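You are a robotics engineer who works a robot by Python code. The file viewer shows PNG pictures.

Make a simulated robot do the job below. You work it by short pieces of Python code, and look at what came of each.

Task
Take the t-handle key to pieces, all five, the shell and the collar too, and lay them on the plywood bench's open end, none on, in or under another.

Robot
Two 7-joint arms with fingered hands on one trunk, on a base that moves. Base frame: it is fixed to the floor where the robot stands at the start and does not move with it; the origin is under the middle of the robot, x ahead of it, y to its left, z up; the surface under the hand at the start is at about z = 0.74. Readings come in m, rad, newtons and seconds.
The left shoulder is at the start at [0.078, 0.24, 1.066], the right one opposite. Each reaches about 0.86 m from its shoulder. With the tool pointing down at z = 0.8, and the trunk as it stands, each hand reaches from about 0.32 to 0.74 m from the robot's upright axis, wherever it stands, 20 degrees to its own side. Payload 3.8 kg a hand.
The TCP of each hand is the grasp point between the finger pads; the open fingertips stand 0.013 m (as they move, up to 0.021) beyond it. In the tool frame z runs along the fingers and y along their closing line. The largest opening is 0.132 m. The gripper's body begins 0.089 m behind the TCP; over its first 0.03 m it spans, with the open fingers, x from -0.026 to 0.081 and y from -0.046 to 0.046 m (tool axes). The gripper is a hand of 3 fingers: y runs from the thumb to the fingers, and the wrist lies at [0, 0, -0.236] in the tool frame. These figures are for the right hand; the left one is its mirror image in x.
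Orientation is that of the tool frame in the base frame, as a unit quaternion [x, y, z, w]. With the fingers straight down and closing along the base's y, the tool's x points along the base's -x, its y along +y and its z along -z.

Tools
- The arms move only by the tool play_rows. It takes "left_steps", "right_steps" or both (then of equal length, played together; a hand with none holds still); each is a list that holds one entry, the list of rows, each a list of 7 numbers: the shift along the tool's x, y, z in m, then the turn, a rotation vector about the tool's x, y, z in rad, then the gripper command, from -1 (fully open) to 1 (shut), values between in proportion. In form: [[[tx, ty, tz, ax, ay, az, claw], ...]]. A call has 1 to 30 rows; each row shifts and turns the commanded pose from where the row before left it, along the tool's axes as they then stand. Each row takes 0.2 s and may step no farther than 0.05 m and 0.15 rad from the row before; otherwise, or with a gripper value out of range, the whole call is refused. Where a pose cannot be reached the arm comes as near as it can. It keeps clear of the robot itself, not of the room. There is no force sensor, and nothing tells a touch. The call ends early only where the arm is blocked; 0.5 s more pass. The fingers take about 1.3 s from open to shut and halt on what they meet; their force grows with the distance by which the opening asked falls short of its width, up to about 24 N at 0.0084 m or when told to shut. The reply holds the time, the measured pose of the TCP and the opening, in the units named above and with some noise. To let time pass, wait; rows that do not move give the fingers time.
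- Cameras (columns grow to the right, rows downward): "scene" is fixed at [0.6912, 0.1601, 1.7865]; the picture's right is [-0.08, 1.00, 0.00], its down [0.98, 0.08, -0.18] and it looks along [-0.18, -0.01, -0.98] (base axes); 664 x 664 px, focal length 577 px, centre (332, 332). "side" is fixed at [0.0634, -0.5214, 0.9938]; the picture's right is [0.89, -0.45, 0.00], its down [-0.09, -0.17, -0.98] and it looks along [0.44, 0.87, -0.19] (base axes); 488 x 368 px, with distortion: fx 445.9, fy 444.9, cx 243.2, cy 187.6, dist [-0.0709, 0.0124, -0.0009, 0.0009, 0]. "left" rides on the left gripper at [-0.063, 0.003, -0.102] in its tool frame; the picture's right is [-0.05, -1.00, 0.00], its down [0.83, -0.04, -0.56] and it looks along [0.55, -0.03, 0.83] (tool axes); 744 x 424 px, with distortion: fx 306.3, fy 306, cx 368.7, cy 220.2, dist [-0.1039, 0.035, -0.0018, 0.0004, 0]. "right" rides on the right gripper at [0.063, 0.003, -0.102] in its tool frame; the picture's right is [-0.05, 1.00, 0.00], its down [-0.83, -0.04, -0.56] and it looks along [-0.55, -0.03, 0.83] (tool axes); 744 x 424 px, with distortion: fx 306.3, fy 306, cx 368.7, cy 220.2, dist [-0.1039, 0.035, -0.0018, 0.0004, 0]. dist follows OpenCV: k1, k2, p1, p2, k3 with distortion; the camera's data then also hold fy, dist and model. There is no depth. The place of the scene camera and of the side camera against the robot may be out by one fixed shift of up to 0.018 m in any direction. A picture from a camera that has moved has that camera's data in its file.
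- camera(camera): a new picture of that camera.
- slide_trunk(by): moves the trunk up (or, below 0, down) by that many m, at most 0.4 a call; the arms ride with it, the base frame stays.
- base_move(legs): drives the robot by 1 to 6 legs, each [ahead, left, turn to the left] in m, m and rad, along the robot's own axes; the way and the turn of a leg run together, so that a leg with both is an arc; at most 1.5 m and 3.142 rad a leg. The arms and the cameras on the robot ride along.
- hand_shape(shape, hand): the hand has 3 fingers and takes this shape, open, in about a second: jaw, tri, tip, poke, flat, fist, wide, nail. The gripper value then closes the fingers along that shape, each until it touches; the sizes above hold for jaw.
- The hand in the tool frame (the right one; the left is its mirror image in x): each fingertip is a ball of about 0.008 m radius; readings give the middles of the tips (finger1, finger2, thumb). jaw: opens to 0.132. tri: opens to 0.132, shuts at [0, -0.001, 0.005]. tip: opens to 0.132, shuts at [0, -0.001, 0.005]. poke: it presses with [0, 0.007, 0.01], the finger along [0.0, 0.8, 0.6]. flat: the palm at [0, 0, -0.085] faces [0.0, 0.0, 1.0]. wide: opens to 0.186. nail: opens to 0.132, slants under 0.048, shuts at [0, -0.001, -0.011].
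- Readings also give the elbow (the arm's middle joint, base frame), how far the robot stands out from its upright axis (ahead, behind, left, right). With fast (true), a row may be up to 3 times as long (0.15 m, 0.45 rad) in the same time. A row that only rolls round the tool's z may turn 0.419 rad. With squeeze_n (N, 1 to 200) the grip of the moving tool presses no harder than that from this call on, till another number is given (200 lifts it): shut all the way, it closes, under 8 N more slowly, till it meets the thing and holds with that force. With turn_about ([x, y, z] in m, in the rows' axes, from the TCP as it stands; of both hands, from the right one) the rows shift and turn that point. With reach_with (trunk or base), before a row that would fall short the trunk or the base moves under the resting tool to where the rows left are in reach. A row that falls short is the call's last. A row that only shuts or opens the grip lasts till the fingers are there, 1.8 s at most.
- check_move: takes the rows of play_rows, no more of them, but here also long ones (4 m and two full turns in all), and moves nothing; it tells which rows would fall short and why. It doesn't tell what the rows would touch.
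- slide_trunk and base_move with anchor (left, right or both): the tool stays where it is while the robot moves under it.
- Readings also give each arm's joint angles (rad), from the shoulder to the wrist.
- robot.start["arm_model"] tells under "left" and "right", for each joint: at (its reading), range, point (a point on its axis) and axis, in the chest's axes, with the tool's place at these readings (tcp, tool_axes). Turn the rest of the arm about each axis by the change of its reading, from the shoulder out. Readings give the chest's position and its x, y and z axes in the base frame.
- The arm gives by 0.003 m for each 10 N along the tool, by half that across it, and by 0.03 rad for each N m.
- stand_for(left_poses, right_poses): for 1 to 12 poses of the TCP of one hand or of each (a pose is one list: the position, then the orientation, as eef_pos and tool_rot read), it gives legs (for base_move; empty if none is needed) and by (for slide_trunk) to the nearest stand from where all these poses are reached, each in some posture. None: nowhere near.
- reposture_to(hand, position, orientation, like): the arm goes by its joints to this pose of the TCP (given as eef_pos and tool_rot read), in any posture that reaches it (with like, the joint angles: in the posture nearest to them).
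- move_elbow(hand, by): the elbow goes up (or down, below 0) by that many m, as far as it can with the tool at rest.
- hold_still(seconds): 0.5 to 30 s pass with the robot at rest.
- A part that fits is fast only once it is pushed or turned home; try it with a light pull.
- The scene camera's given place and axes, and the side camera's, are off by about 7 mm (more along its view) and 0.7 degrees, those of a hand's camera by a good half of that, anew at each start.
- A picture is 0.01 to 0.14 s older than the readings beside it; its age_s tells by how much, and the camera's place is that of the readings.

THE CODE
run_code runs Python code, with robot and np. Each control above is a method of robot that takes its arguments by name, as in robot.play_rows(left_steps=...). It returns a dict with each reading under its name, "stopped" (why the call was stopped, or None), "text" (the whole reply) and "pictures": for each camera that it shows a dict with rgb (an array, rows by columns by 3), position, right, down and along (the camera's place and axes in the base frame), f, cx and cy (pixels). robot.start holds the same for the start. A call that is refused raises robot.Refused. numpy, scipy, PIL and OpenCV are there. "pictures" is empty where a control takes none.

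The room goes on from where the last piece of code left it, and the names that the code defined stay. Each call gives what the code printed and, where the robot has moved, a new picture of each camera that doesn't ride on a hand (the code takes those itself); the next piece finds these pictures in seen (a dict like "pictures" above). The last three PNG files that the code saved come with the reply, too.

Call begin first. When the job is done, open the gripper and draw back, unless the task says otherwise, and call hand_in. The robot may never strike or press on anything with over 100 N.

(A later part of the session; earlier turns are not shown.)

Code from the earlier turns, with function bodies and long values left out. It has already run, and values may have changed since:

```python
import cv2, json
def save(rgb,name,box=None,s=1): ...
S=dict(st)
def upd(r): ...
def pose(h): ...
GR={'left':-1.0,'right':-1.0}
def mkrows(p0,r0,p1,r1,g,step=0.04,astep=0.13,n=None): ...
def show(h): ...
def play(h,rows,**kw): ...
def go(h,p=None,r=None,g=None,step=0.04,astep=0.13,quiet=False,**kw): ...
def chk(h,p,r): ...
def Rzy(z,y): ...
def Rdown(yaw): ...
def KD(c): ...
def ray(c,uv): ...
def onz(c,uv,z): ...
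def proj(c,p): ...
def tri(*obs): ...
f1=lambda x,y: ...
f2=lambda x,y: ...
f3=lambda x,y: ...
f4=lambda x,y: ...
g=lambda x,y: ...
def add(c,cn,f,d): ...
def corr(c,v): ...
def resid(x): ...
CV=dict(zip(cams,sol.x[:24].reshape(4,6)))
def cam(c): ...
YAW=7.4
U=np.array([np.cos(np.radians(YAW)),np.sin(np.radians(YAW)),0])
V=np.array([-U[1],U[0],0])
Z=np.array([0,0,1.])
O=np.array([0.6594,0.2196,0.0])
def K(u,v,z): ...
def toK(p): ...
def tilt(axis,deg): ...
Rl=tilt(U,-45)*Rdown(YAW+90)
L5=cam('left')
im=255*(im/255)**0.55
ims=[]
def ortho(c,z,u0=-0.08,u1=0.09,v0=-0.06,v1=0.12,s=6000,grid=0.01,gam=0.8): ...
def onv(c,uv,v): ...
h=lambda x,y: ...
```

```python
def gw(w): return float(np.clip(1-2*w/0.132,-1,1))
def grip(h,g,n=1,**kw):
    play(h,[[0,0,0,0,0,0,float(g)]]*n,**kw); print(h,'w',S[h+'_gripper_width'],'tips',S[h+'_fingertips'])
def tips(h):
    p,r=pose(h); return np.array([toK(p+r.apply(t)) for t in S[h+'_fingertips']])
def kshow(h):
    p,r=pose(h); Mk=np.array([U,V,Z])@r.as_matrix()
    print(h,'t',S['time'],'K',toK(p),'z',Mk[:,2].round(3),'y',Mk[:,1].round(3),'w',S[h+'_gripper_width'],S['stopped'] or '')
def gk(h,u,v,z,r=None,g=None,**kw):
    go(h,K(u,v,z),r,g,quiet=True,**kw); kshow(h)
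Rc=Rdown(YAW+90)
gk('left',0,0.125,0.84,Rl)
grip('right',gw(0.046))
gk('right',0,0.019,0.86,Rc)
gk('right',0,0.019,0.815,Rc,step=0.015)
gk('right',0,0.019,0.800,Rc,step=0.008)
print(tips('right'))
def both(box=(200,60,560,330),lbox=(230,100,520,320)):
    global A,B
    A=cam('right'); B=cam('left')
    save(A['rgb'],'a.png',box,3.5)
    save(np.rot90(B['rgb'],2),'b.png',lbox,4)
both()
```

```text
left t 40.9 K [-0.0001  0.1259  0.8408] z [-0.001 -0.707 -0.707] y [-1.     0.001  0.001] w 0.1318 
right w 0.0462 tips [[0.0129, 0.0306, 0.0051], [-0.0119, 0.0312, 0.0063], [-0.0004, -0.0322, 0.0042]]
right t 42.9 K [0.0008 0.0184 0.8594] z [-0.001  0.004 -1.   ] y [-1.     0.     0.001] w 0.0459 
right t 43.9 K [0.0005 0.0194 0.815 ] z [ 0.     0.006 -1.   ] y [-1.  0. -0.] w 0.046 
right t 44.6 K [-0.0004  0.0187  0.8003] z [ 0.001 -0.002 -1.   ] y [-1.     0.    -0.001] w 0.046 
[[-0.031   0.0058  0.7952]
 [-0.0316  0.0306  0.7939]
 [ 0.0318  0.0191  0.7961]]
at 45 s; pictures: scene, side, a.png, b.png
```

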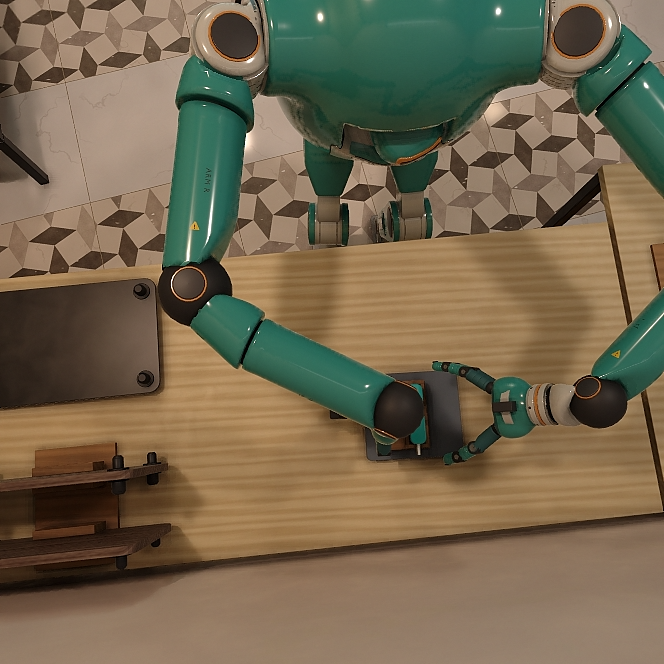

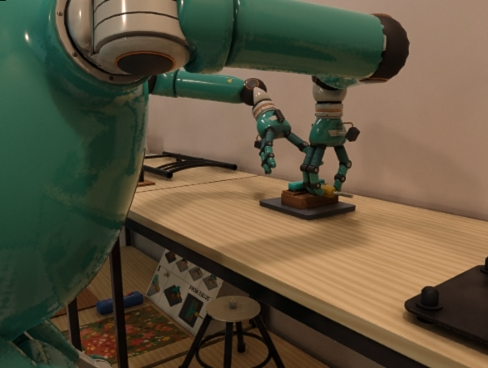

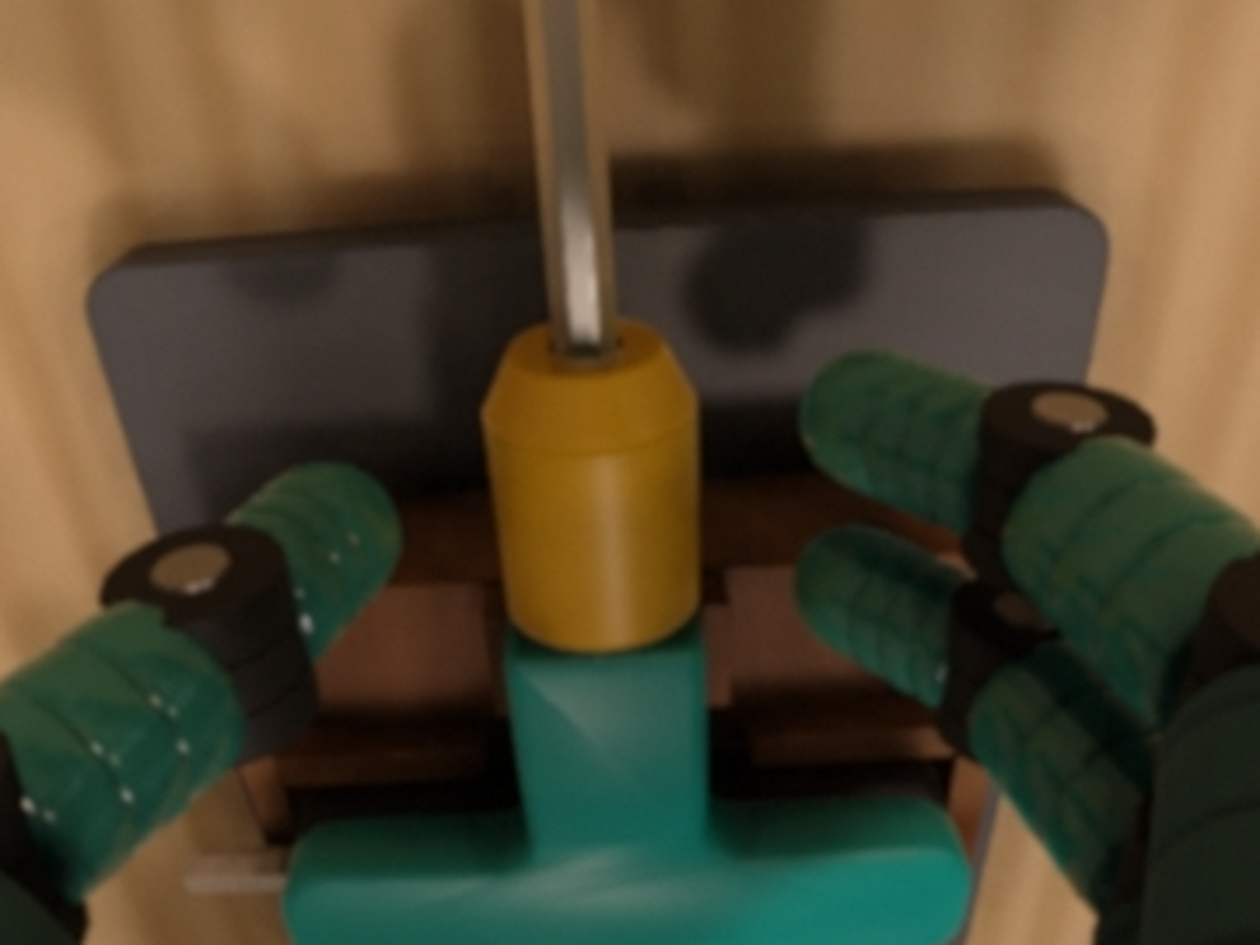

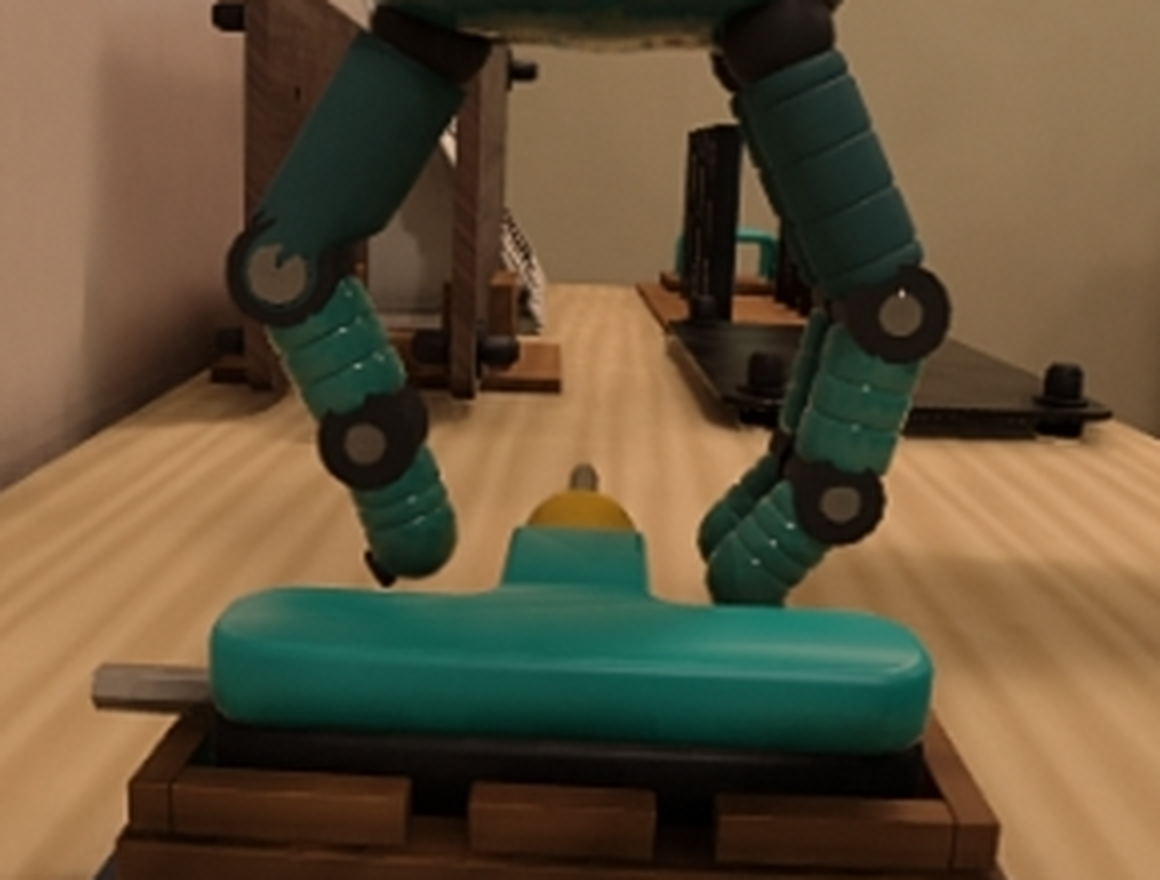

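```python
def rel(h,du=0,dv=0,dz=0,n=1,g=None,**kw):
    p,r=pose(h); d=r.inv().apply(du*U+dv*V+dz*Z)/n
    play(h,[[*map(float,d),0,0,0,float(GR[h] if g is None else g)]]*n,**kw); kshow(h)
rel('right',dv=0.0007)
grip('right',1.0,squeeze_n=16); kshow('right'); print(tips('right'))
A0=cam('right'); B0=cam('left')
rel('right',dv=-0.005,n=5); print(tips('right'))
both()
save(np.hstack([A0['rgb'][100:330,270:470],A['rgb'][100:330,270:470]]),'a.png',None,3.5)
save(np.hstack([np.rot90(B0['rgb'],2)[180:340,240:490],np.rot90(B['rgb'],2)[180:340,240:490]]),'b.png',None,3)
```

```text
right t 45.1 K [-0.0003  0.0185  0.8005] z [ 0.001 -0.002 -1.   ] y [-1.     0.    -0.001] w 0.046 
right w 0.0186 tips [[0.012, 0.0159, 0.0051], [-0.0129, 0.0164, 0.0053], [0.001, -0.0175, 0.0028]]
right t 47.0 K [-0.0008  0.0186  0.8006] z [ 0.001 -0.002 -1.   ] y [-1.     0.    -0.001] w 0.0186 
[[-0.0167  0.0066  0.7955]
 [-0.0172  0.0315  0.7953]
 [ 0.0167  0.0175  0.7978]]
right t 48.4 K [-0.0013  0.0186  0.8004] z [ 0.002  0.001 -1.   ] y [-1.    -0.002 -0.002] w 0.0178 
[[-0.0172  0.0066  0.7953]
 [-0.0174  0.0306  0.7942]
 [ 0.0162  0.0177  0.7976]]
at 49 s; pictures: scene, side, a.png, b.png
```

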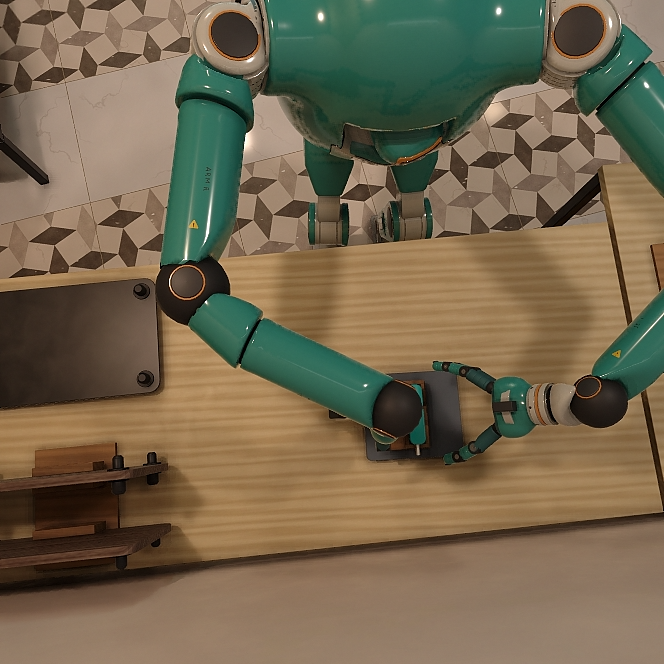

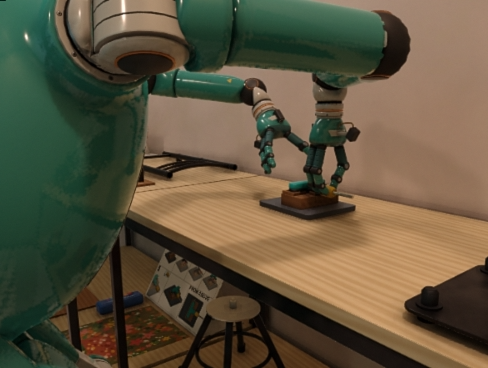

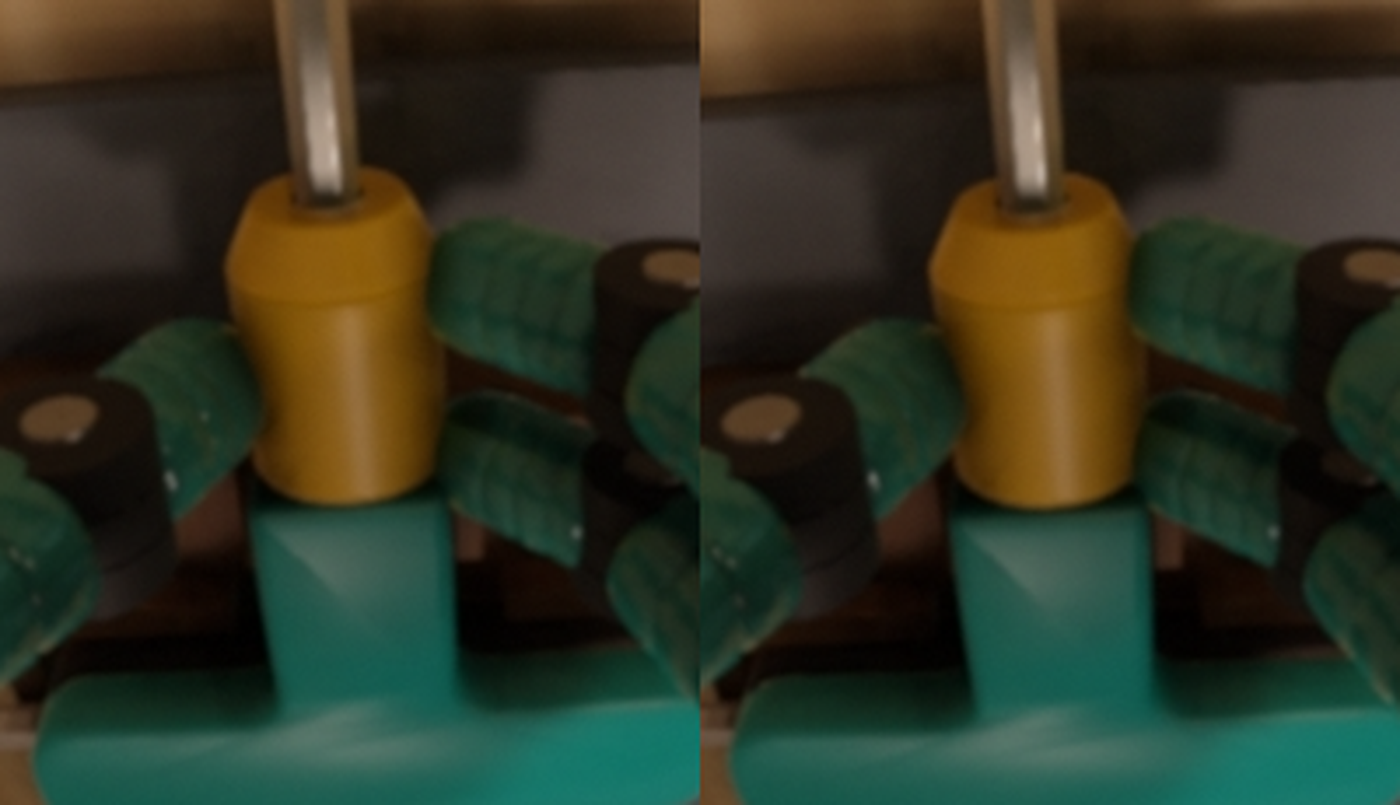

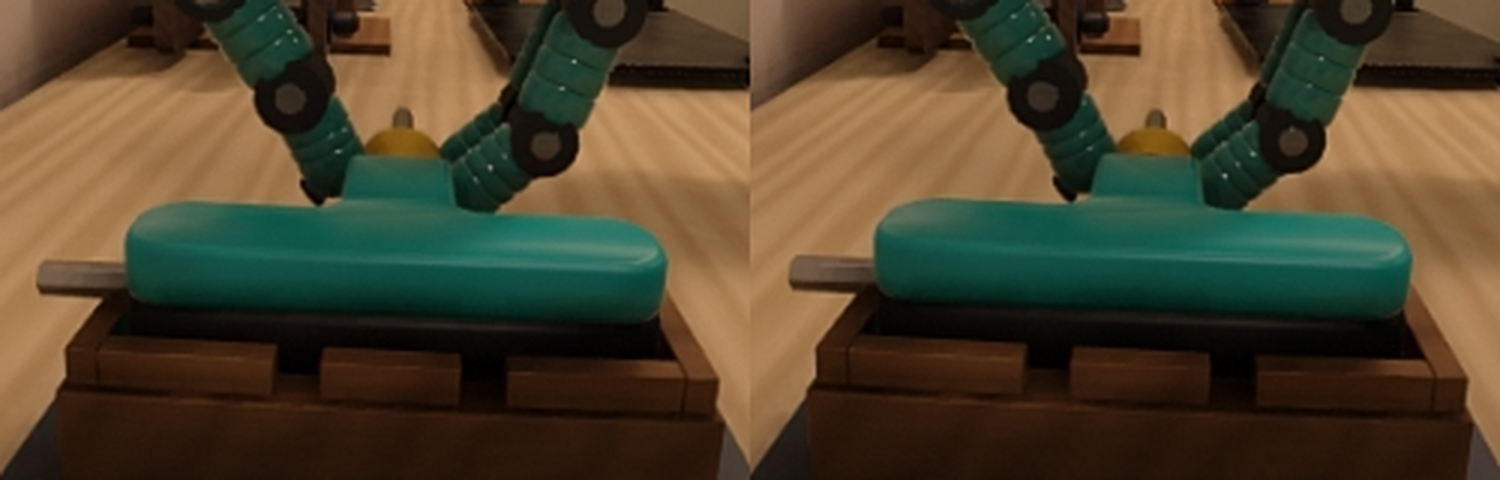

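```python
def cmp(rb=(100,330,270,470),lb=(180,340,240,490)):
    global A,B,A0,B0
    A0,B0=A,B; A=cam('right'); B=cam('left')
    save(np.hstack([x['rgb'][rb[0]:rb[1],rb[2]:rb[3]] for x in (A0,A)]),'a.png',None,3.5)
    save(np.hstack([np.rot90(x['rgb'],2)[lb[0]:lb[1],lb[2]:lb[3]] for x in (B0,B)]),'b.png',None,3)
print(S['right_joint angles'])
rel('right',dv=-0.004,n=4); print(tips('right')); print(S['right_joint angles']); print(S['text'])
cmp()
```

```text
[1.911, 0.681, -1.335, 1.351, 1.546, -1.494, -2.053]
right t 49.8 K [0.0006 0.0109 0.8009] z [-0.    -0.006 -1.   ] y [-1.  0.  0.] w 0.017 
[[-0.0136 -0.0012  0.7956]
 [-0.0137  0.023   0.7962]
 [ 0.0181  0.0099  0.7981]]
[1.908, 0.695, -1.335, 1.36, 1.546, -1.497, -2.056]
time: 49.8
left_eef_pos: [0.6431, 0.3445, 0.8406]
left_tool_rot: [0.694, -0.61, 0.287, 0.253]
left_gripper_width: 0.1318
left_shape: jaw
left_fingertips: [[-0.0118, 0.074, 0.0052], [0.0119, 0.0734, 0.0044], [0.0005, -0.0749, 0.0043]]
left_joint angles: [1.682, 1.093, -1.236, 1.52, -0.97, 0.935, 0.543]
left_elbow: [0.3751, 0.6691, 1.0434]
right_eef_pos: [0.6586, 0.2305, 0.8009]
right_tool_rot: [0.751, -0.66, 0.002, 0.002]
right_gripper_width: 0.017
right_shape: jaw
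right_fingertips: [[0.0121, 0.0142, 0.0054], [-0.0121, 0.0143, 0.0046], [0.001, -0.0175, 0.0028]]
right_joint angles: [1.908, 0.695, -1.335, 1.36, 1.546, -1.497, -2.056]
right_elbow: [0.5278, -0.0373, 1.0611]
right joints allow a turn about the tool's z of: [5.061, -0.873]
trunk travel left (down, up): [-0.37, 0.112]
robot x, y, heading: [0.0809, 0.2028, 0.136]
stands out: [0.659, 0.28, 0.495, 0.363]
chest position: [0.1265, 0.2075, 1.0702]
chest axes: [[0.8813, 0.1186, -0.4574], [-0.1334, 0.9911, 0.0], [0.4533, 0.061, 0.8892]]
at 50 s; pictures: scene, side, a.png, b.png
```

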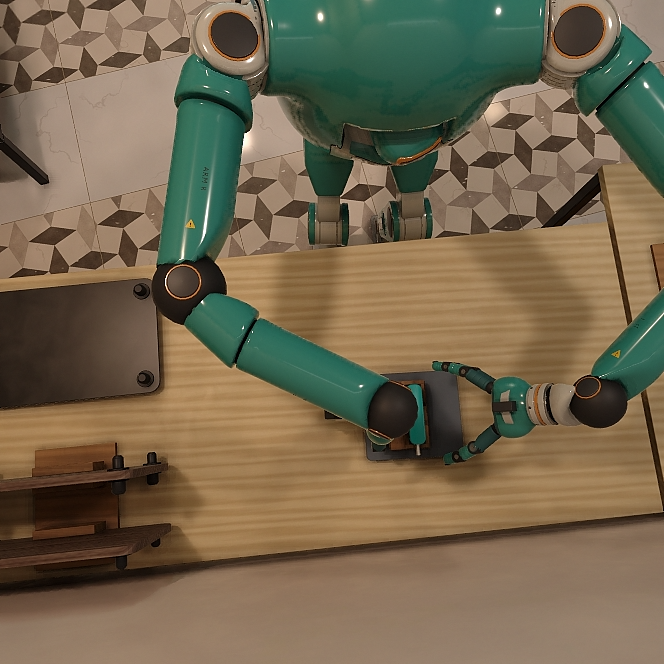

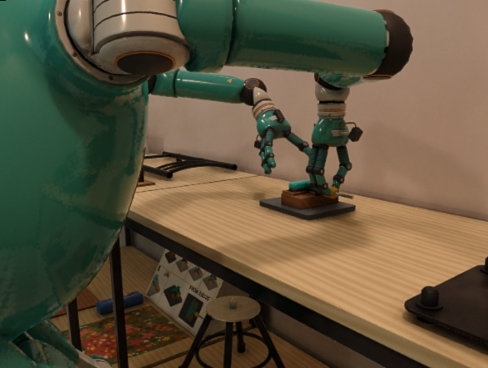

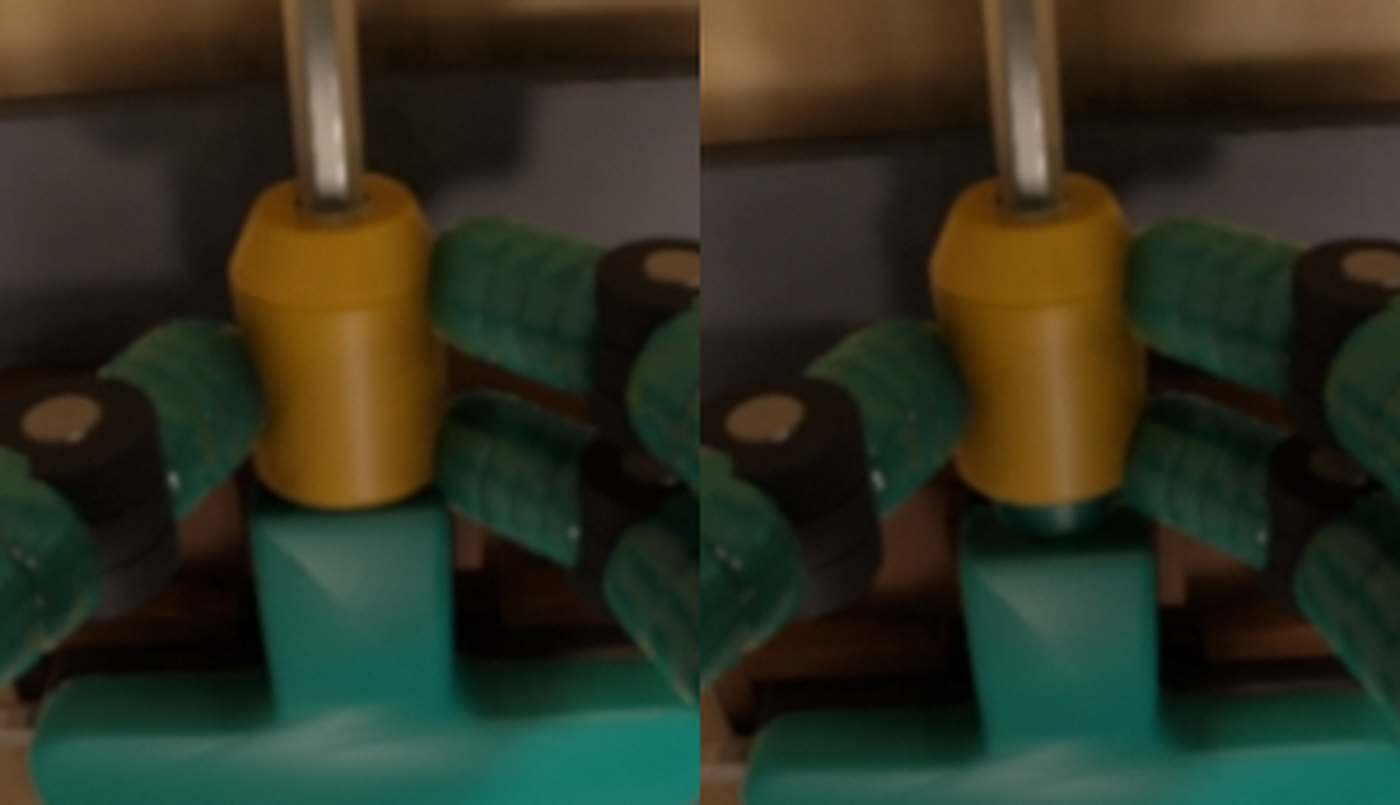

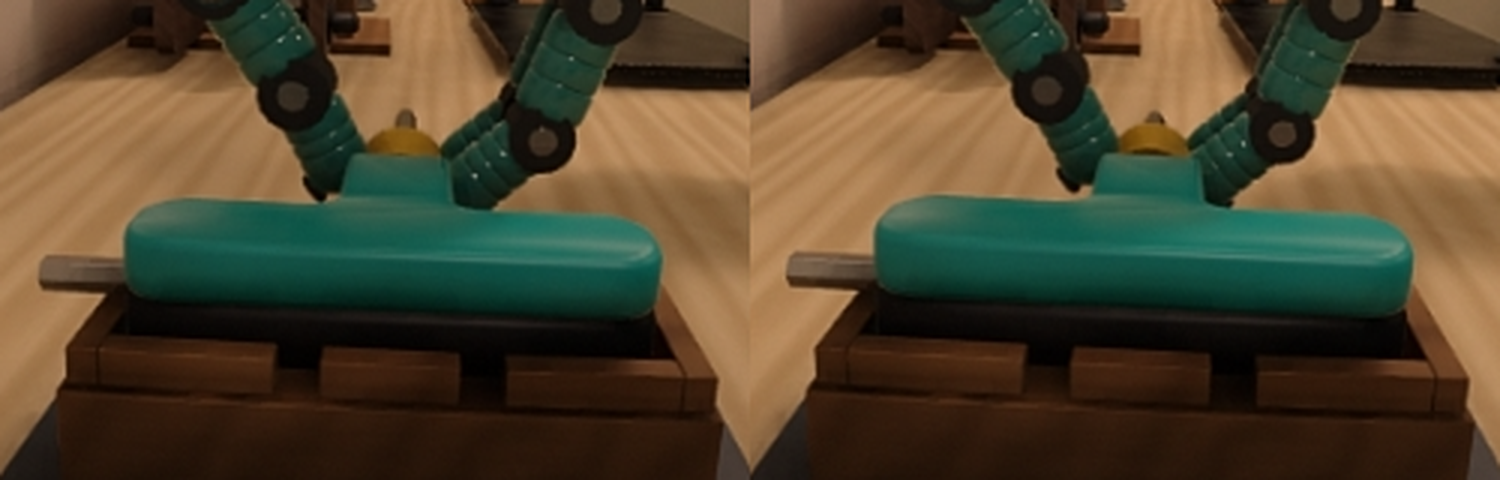

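```python
rel('right',dv=-0.024,dz=-0.0007,du=-0.0005,n=10); print(tips('right'))
cmp(rb=(60,400,270,470))
```

```text
right t 52.1 K [-0.0008 -0.0132  0.7999] z [-0.    -0.006 -1.   ] y [-1.  0.  0.] w 0.017 
[[-0.015  -0.0253  0.7946]
 [-0.0136 -0.0012  0.7952]
 [ 0.0179 -0.0139  0.7968]]
at 52 s; pictures: scene, side, a.png, b.png
```

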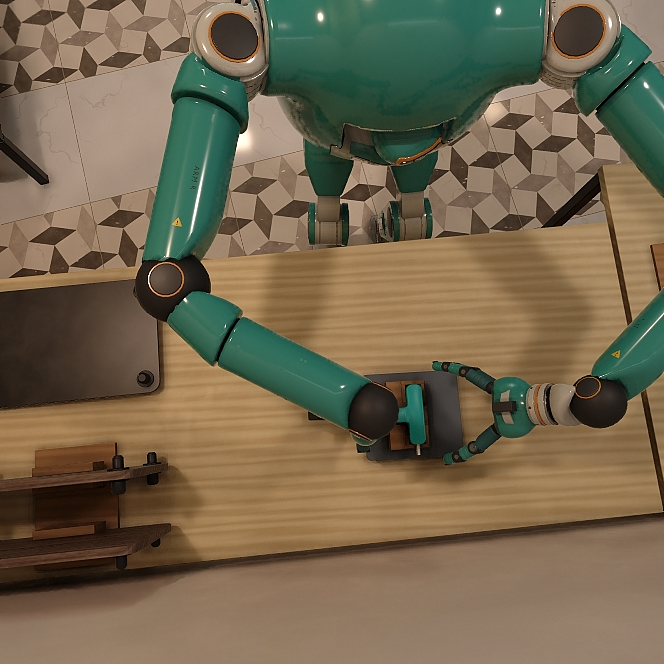

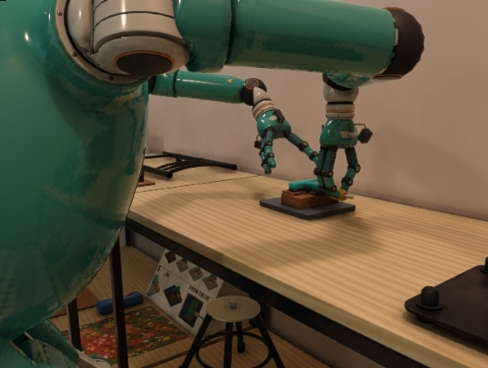

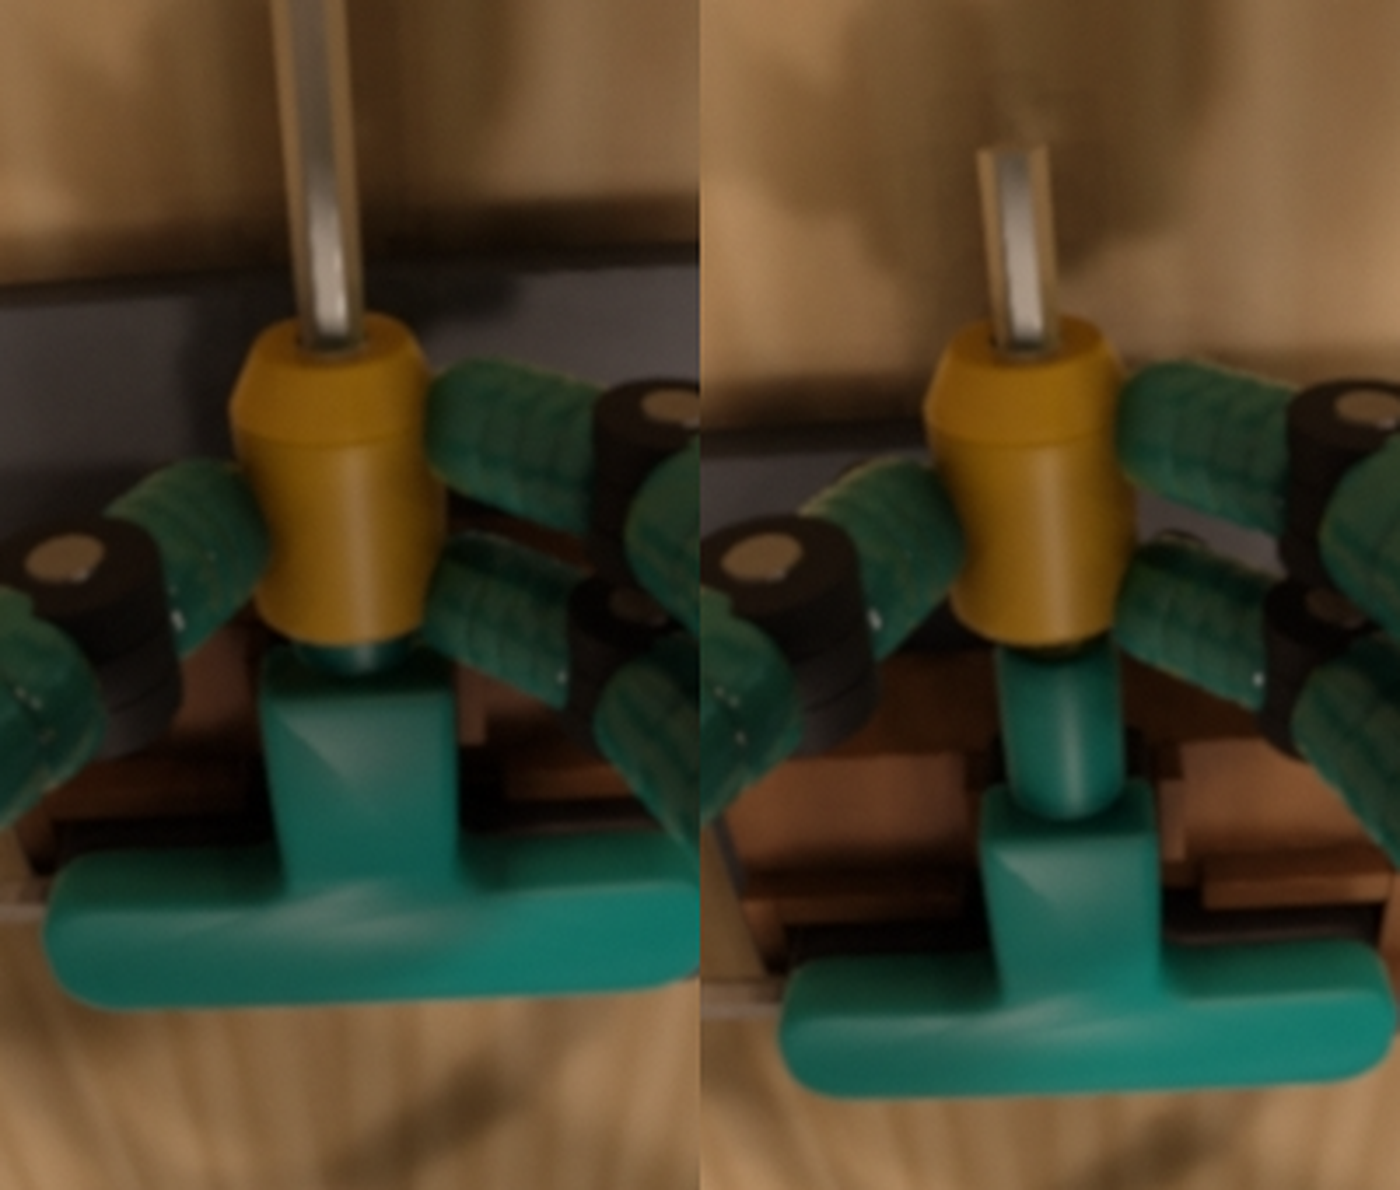

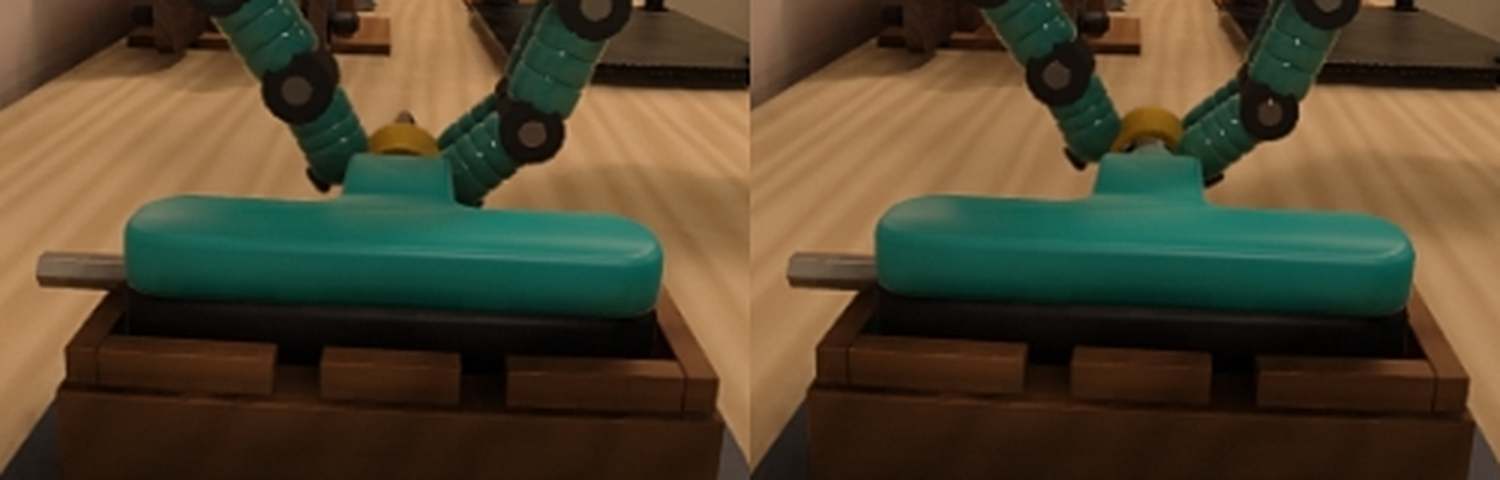

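```python
rel('right',dv=-0.030,n=10)
rel('right',dv=-0.040,n=8); print(tips('right'))
cmp(rb=(60,424,270,470))
```

```text
right t 54.4 K [-0.0002 -0.0423  0.7992] z [-0.    -0.006 -1.   ] y [-1.  0.  0.] w 0.0169 
right t 56.5 K [ 0.0009 -0.0821  0.7998] z [-0.    -0.006 -1.   ] y [-1.  0.  0.] w 0.0169 
[[-0.0127 -0.094   0.7954]
 [-0.013  -0.0705  0.7948]
 [ 0.0196 -0.0828  0.7967]]
at 56 s; pictures: scene, side, a.png, b.png
```

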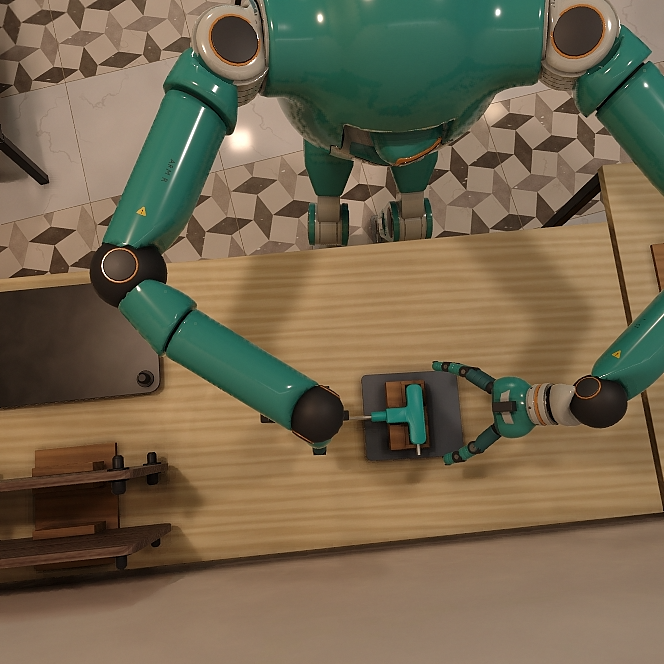

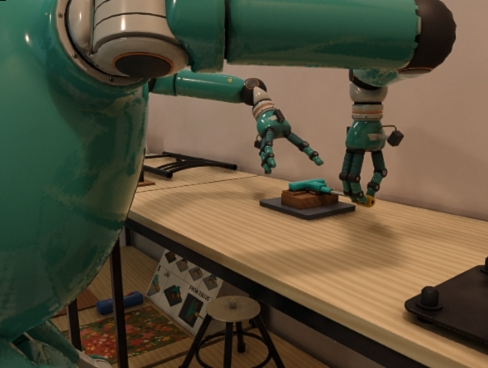

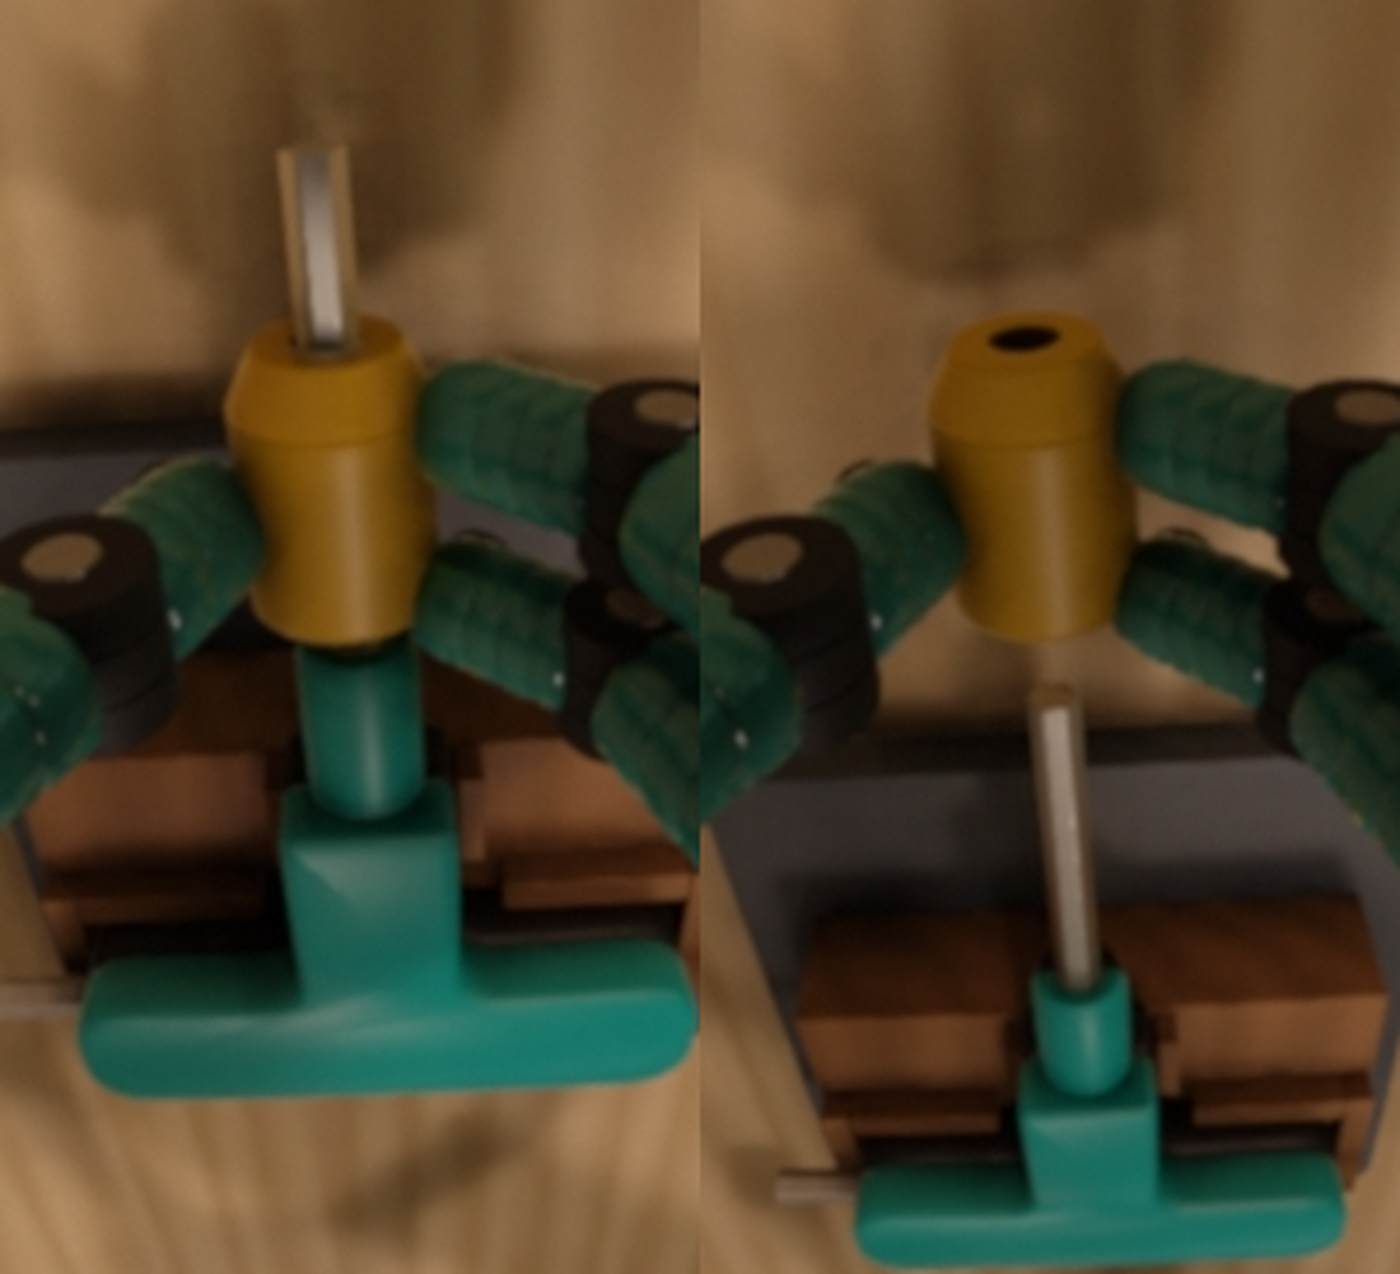

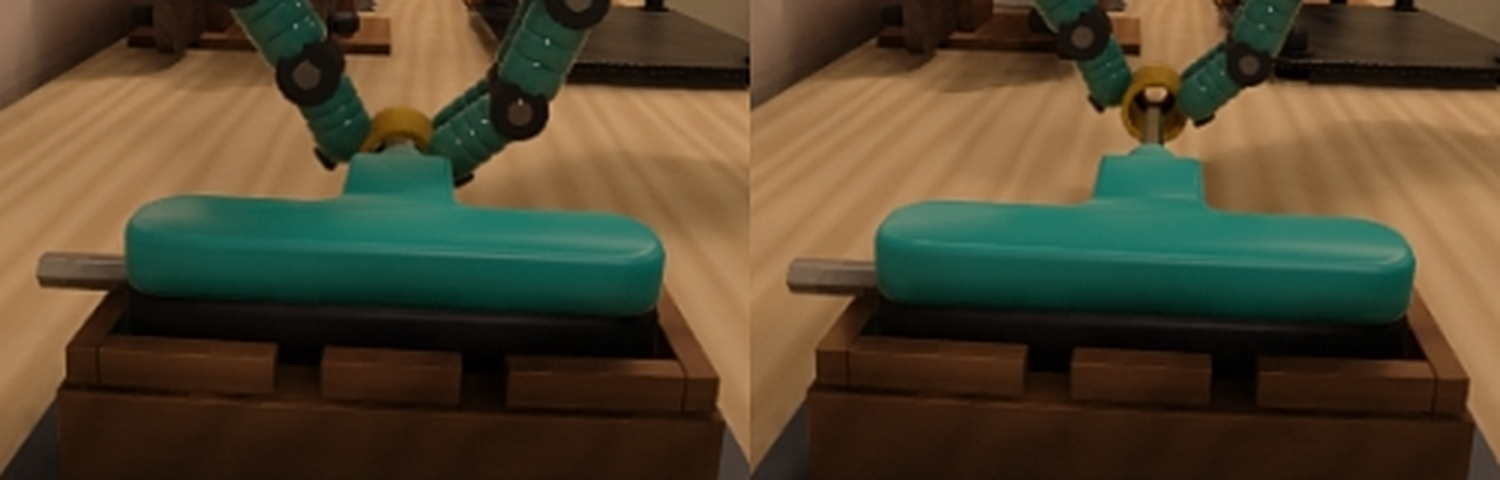

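```python
# bench height by photo-consistency of the wood grain between views
def patch(c,z,u0,u1,v0,v1): 
    im=ortho(c,z,u0,u1,v0,v1,s=1500,grid=0,gam=1).astype(np.float32).mean(2)
    return cv2.GaussianBlur(im,(0,0),1.5)-cv2.GaussianBlur(im,(0,0),10)
for (a,b,box) in [(L2c,L1c,(-0.20,-0.10,0.0,0.10)),(L2c,R3c,(-0.14,-0.09,-0.02,0.05)),(L3c,R4c,(-0.07,0.07,-0.09,-0.05)),(L3c,R2c,(-0.09,-0.03,-0.08,-0.02))]:
    zs=np.arange(0.725,0.76,0.001); cc=[np.corrcoef(patch(a,z,*box).ravel(),patch(b,z,*box).ravel())[0,1] for z in zs]
    print(zs[np.argmax(cc)],max(cc))
t=toK(onz(A,(270+550/3.5,60+765/3.5),0.754)); print(t, onv(A,(270+550/3.5,60+720/3.5),t[1]))
gk('left',0,0.25,0.92,Rdown(YAW+90))
gk('left',-0.03,0.36,0.97,Rdown(YAW+90)); print(S['left_elbow'])
gk('right',-0.02,-0.085,0.86,Rc)
chk('right',K(-0.15,0.19,0.86),Rdown(YAW+10))
chk('right',K(-0.15,0.19,0.76),Rdown(YAW+10))
```

```text
0.746 0.9554399735770803
0.749 0.1511880096874445
0.748 0.08794902298482415
0.744 0.9468200131120317
[-0.0327  0.0005  0.754 ] [-0.0346  0.0005  0.7412]
left t 58.9 K [-0.0011  0.2481  0.9176] z [-0.003 -0.003 -1.   ] y [-1.    -0.005  0.003] w 0.1318 
left t 60.2 K [-0.0295  0.3604  0.9715] z [ 0.001 -0.004 -1.   ] y [-1.     0.007 -0.001] w 0.1318 
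[0.3184, 0.7021, 1.1801]
right t 61.0 K [-0.0211 -0.0873  0.8612] z [ 0.001 -0.004 -1.   ] y [-1.     0.    -0.001] w 0.003 
every row is in reach
right fingertips at the last pose, as now bent (base frame): [[0.472, 0.392, 0.855], [0.496, 0.398, 0.855], [0.489, 0.38, 0.856]]
every row is in reach
right fingertips at the last pose, as now bent (base frame): [[0.472, 0.393, 0.755], [0.496, 0.398, 0.755], [0.489, 0.38, 0.756]]
at 61 s; pictures: scene, side
```

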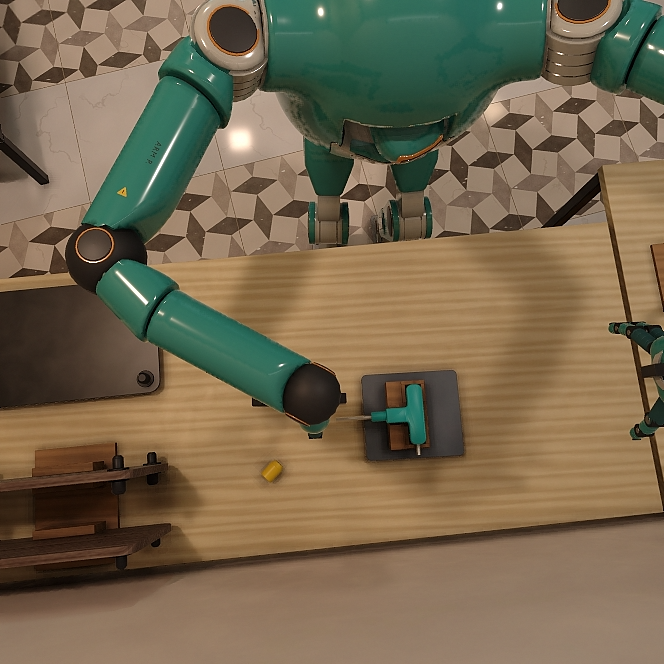

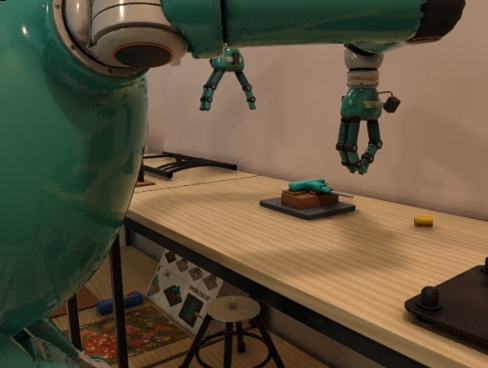

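```python
def yellow(c):
    hsv=cv2.cvtColor(np.ascontiguousarray(c['rgb']),cv2.COLOR_RGB2HSV)
    m=((hsv[...,0]>15)&(hsv[...,0]<32)&(hsv[...,1]>190)&(hsv[...,2]>70)).astype(np.uint8)
    n,lab,stt,cen=cv2.connectedComponentsWithStats(m); i=1+np.argmax(stt[1:,4]); return cen[i]+0.5,stt[i,4]
c0=corr(seen['scene'],CV['scene']); print(yellow(c0), toK(onz(c0,yellow(c0)[0],0.756)))
c1=cam('scene'); print(yellow(c1))
grip('right',gw(0.06))
c1=cam('scene'); print(yellow(c1), toK(onz(c1,yellow(c1)[0],0.756)))
A=cam('right'); save(A['rgb'],'a.png',None,2)
```

```text
(array([272.5188, 471.2293]), np.int32(266)) [ 0.082  -0.1641  0.756 ]
(array([272.5114, 471.1439]), np.int32(264))
right w 0.0585 tips [[0.0119, 0.0376, 0.0052], [-0.0116, 0.0368, 0.0059], [0.0002, -0.0382, 0.0038]]
(array([272.3213, 471.4886]), np.int32(263)) [ 0.0824 -0.1644  0.756 ]
at 62 s; pictures: scene, side, a.png
```

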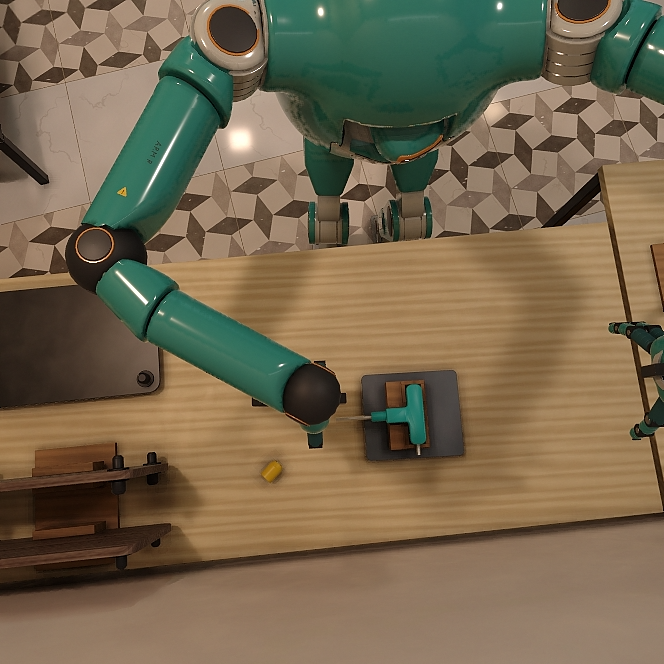

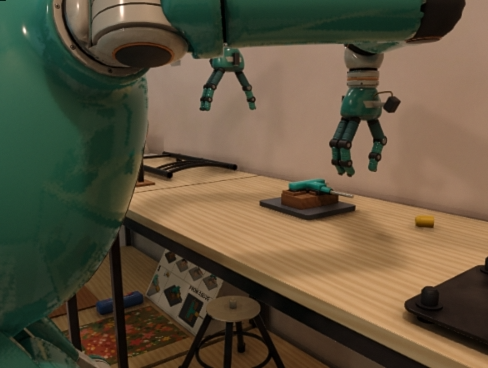

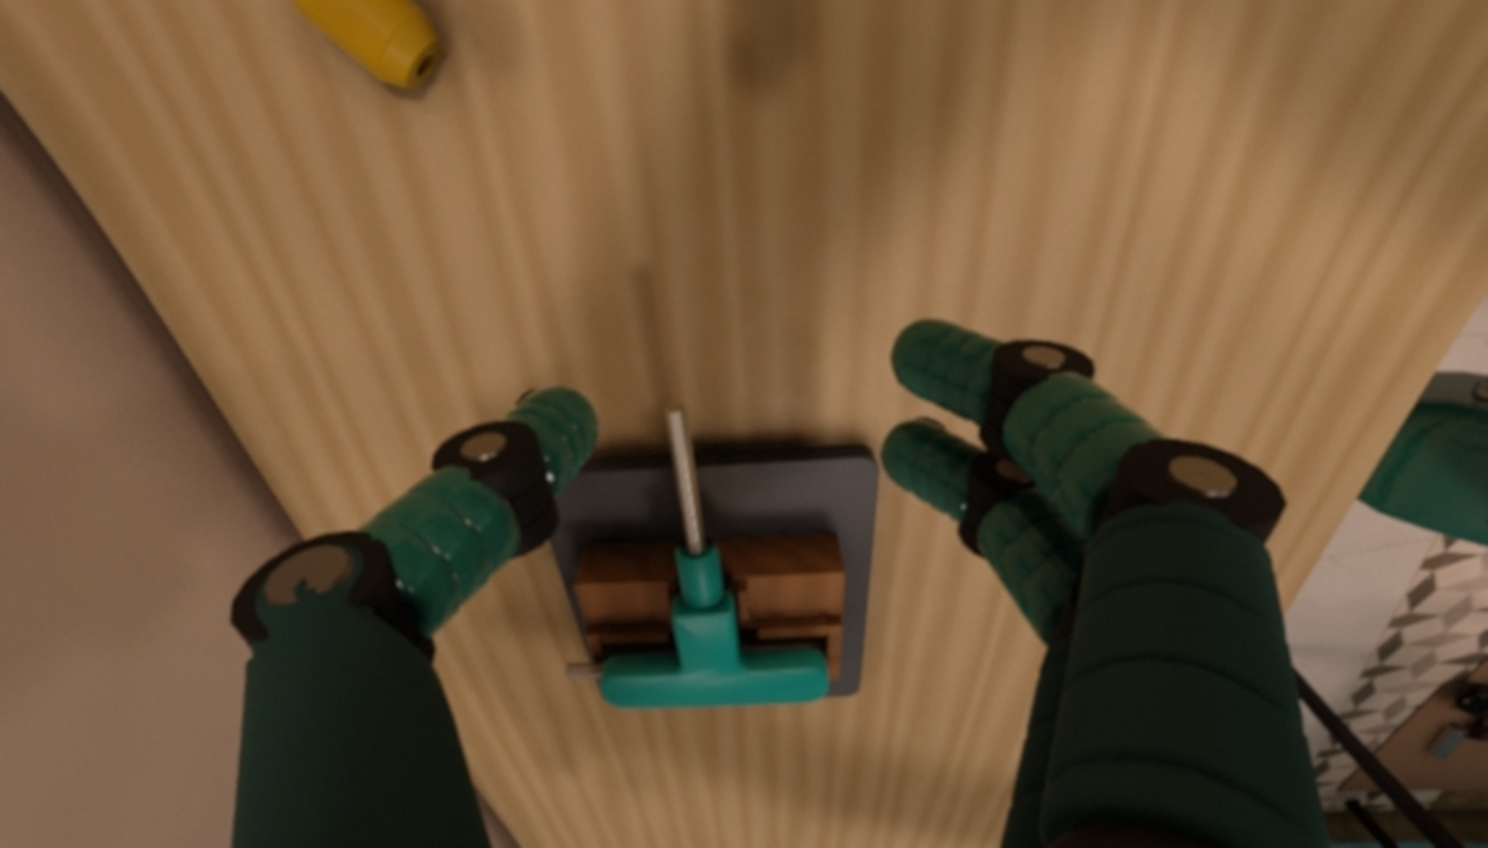

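```python
grip('right',gw(0.09))
chk('right',K(0.082,-0.164,0.76),Rdown(YAW+130))
chk('right',K(0.082,-0.164,0.76),Rdown(YAW+40))
gk('right',0.075,-0.17,0.83,Rdown(YAW+90)); C1=cam('right')
gk('right',0.075,-0.17,0.82,Rdown(YAW+40)); C2=cam('right')
save(ortho(C1,0.756,0.04,0.125,-0.21,-0.12,s=9000),'a.png'); save(ortho(C2,0.756,0.04,0.125,-0.21,-0.12,s=9000),'b.png'); save(C2['rgb'],'c.png',None,1.5)
```

```text
right w 0.0884 tips [[0.0121, 0.0528, 0.0045], [-0.0119, 0.053, 0.0058], [-0.0001, -0.0544, 0.0043]]
right hand would fall short: row 5, 6 (row 5: joint 7 at its end (1 is at the shoulder); short by 0.009 m and 0.035 rad; another posture of the arm reaches the last pose; with reach_with the robot looks for a place from which the rows are in reach)
right fingertips at the last pose, as now bent (base frame): [[0.735, 0.022, 0.753], [0.718, 0.038, 0.752], [0.799, 0.109, 0.755]]
every row is in reach
right fingertips at the last pose, as now bent (base frame): [[0.715, 0.096, 0.753], [0.731, 0.114, 0.752], [0.802, 0.032, 0.754]]
right t 64.6 K [ 0.075  -0.1686  0.8288] z [-0.002 -0.001 -1.   ] y [-1.     0.     0.002] w 0.0886 
right t 66.5 K [ 0.0739 -0.1702  0.8188] z [ 0.001  0.004 -1.   ] y [-0.643  0.766  0.003] w 0.0886
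at 66 s; pictures: scene, side, a.png, b.png, c.png
```

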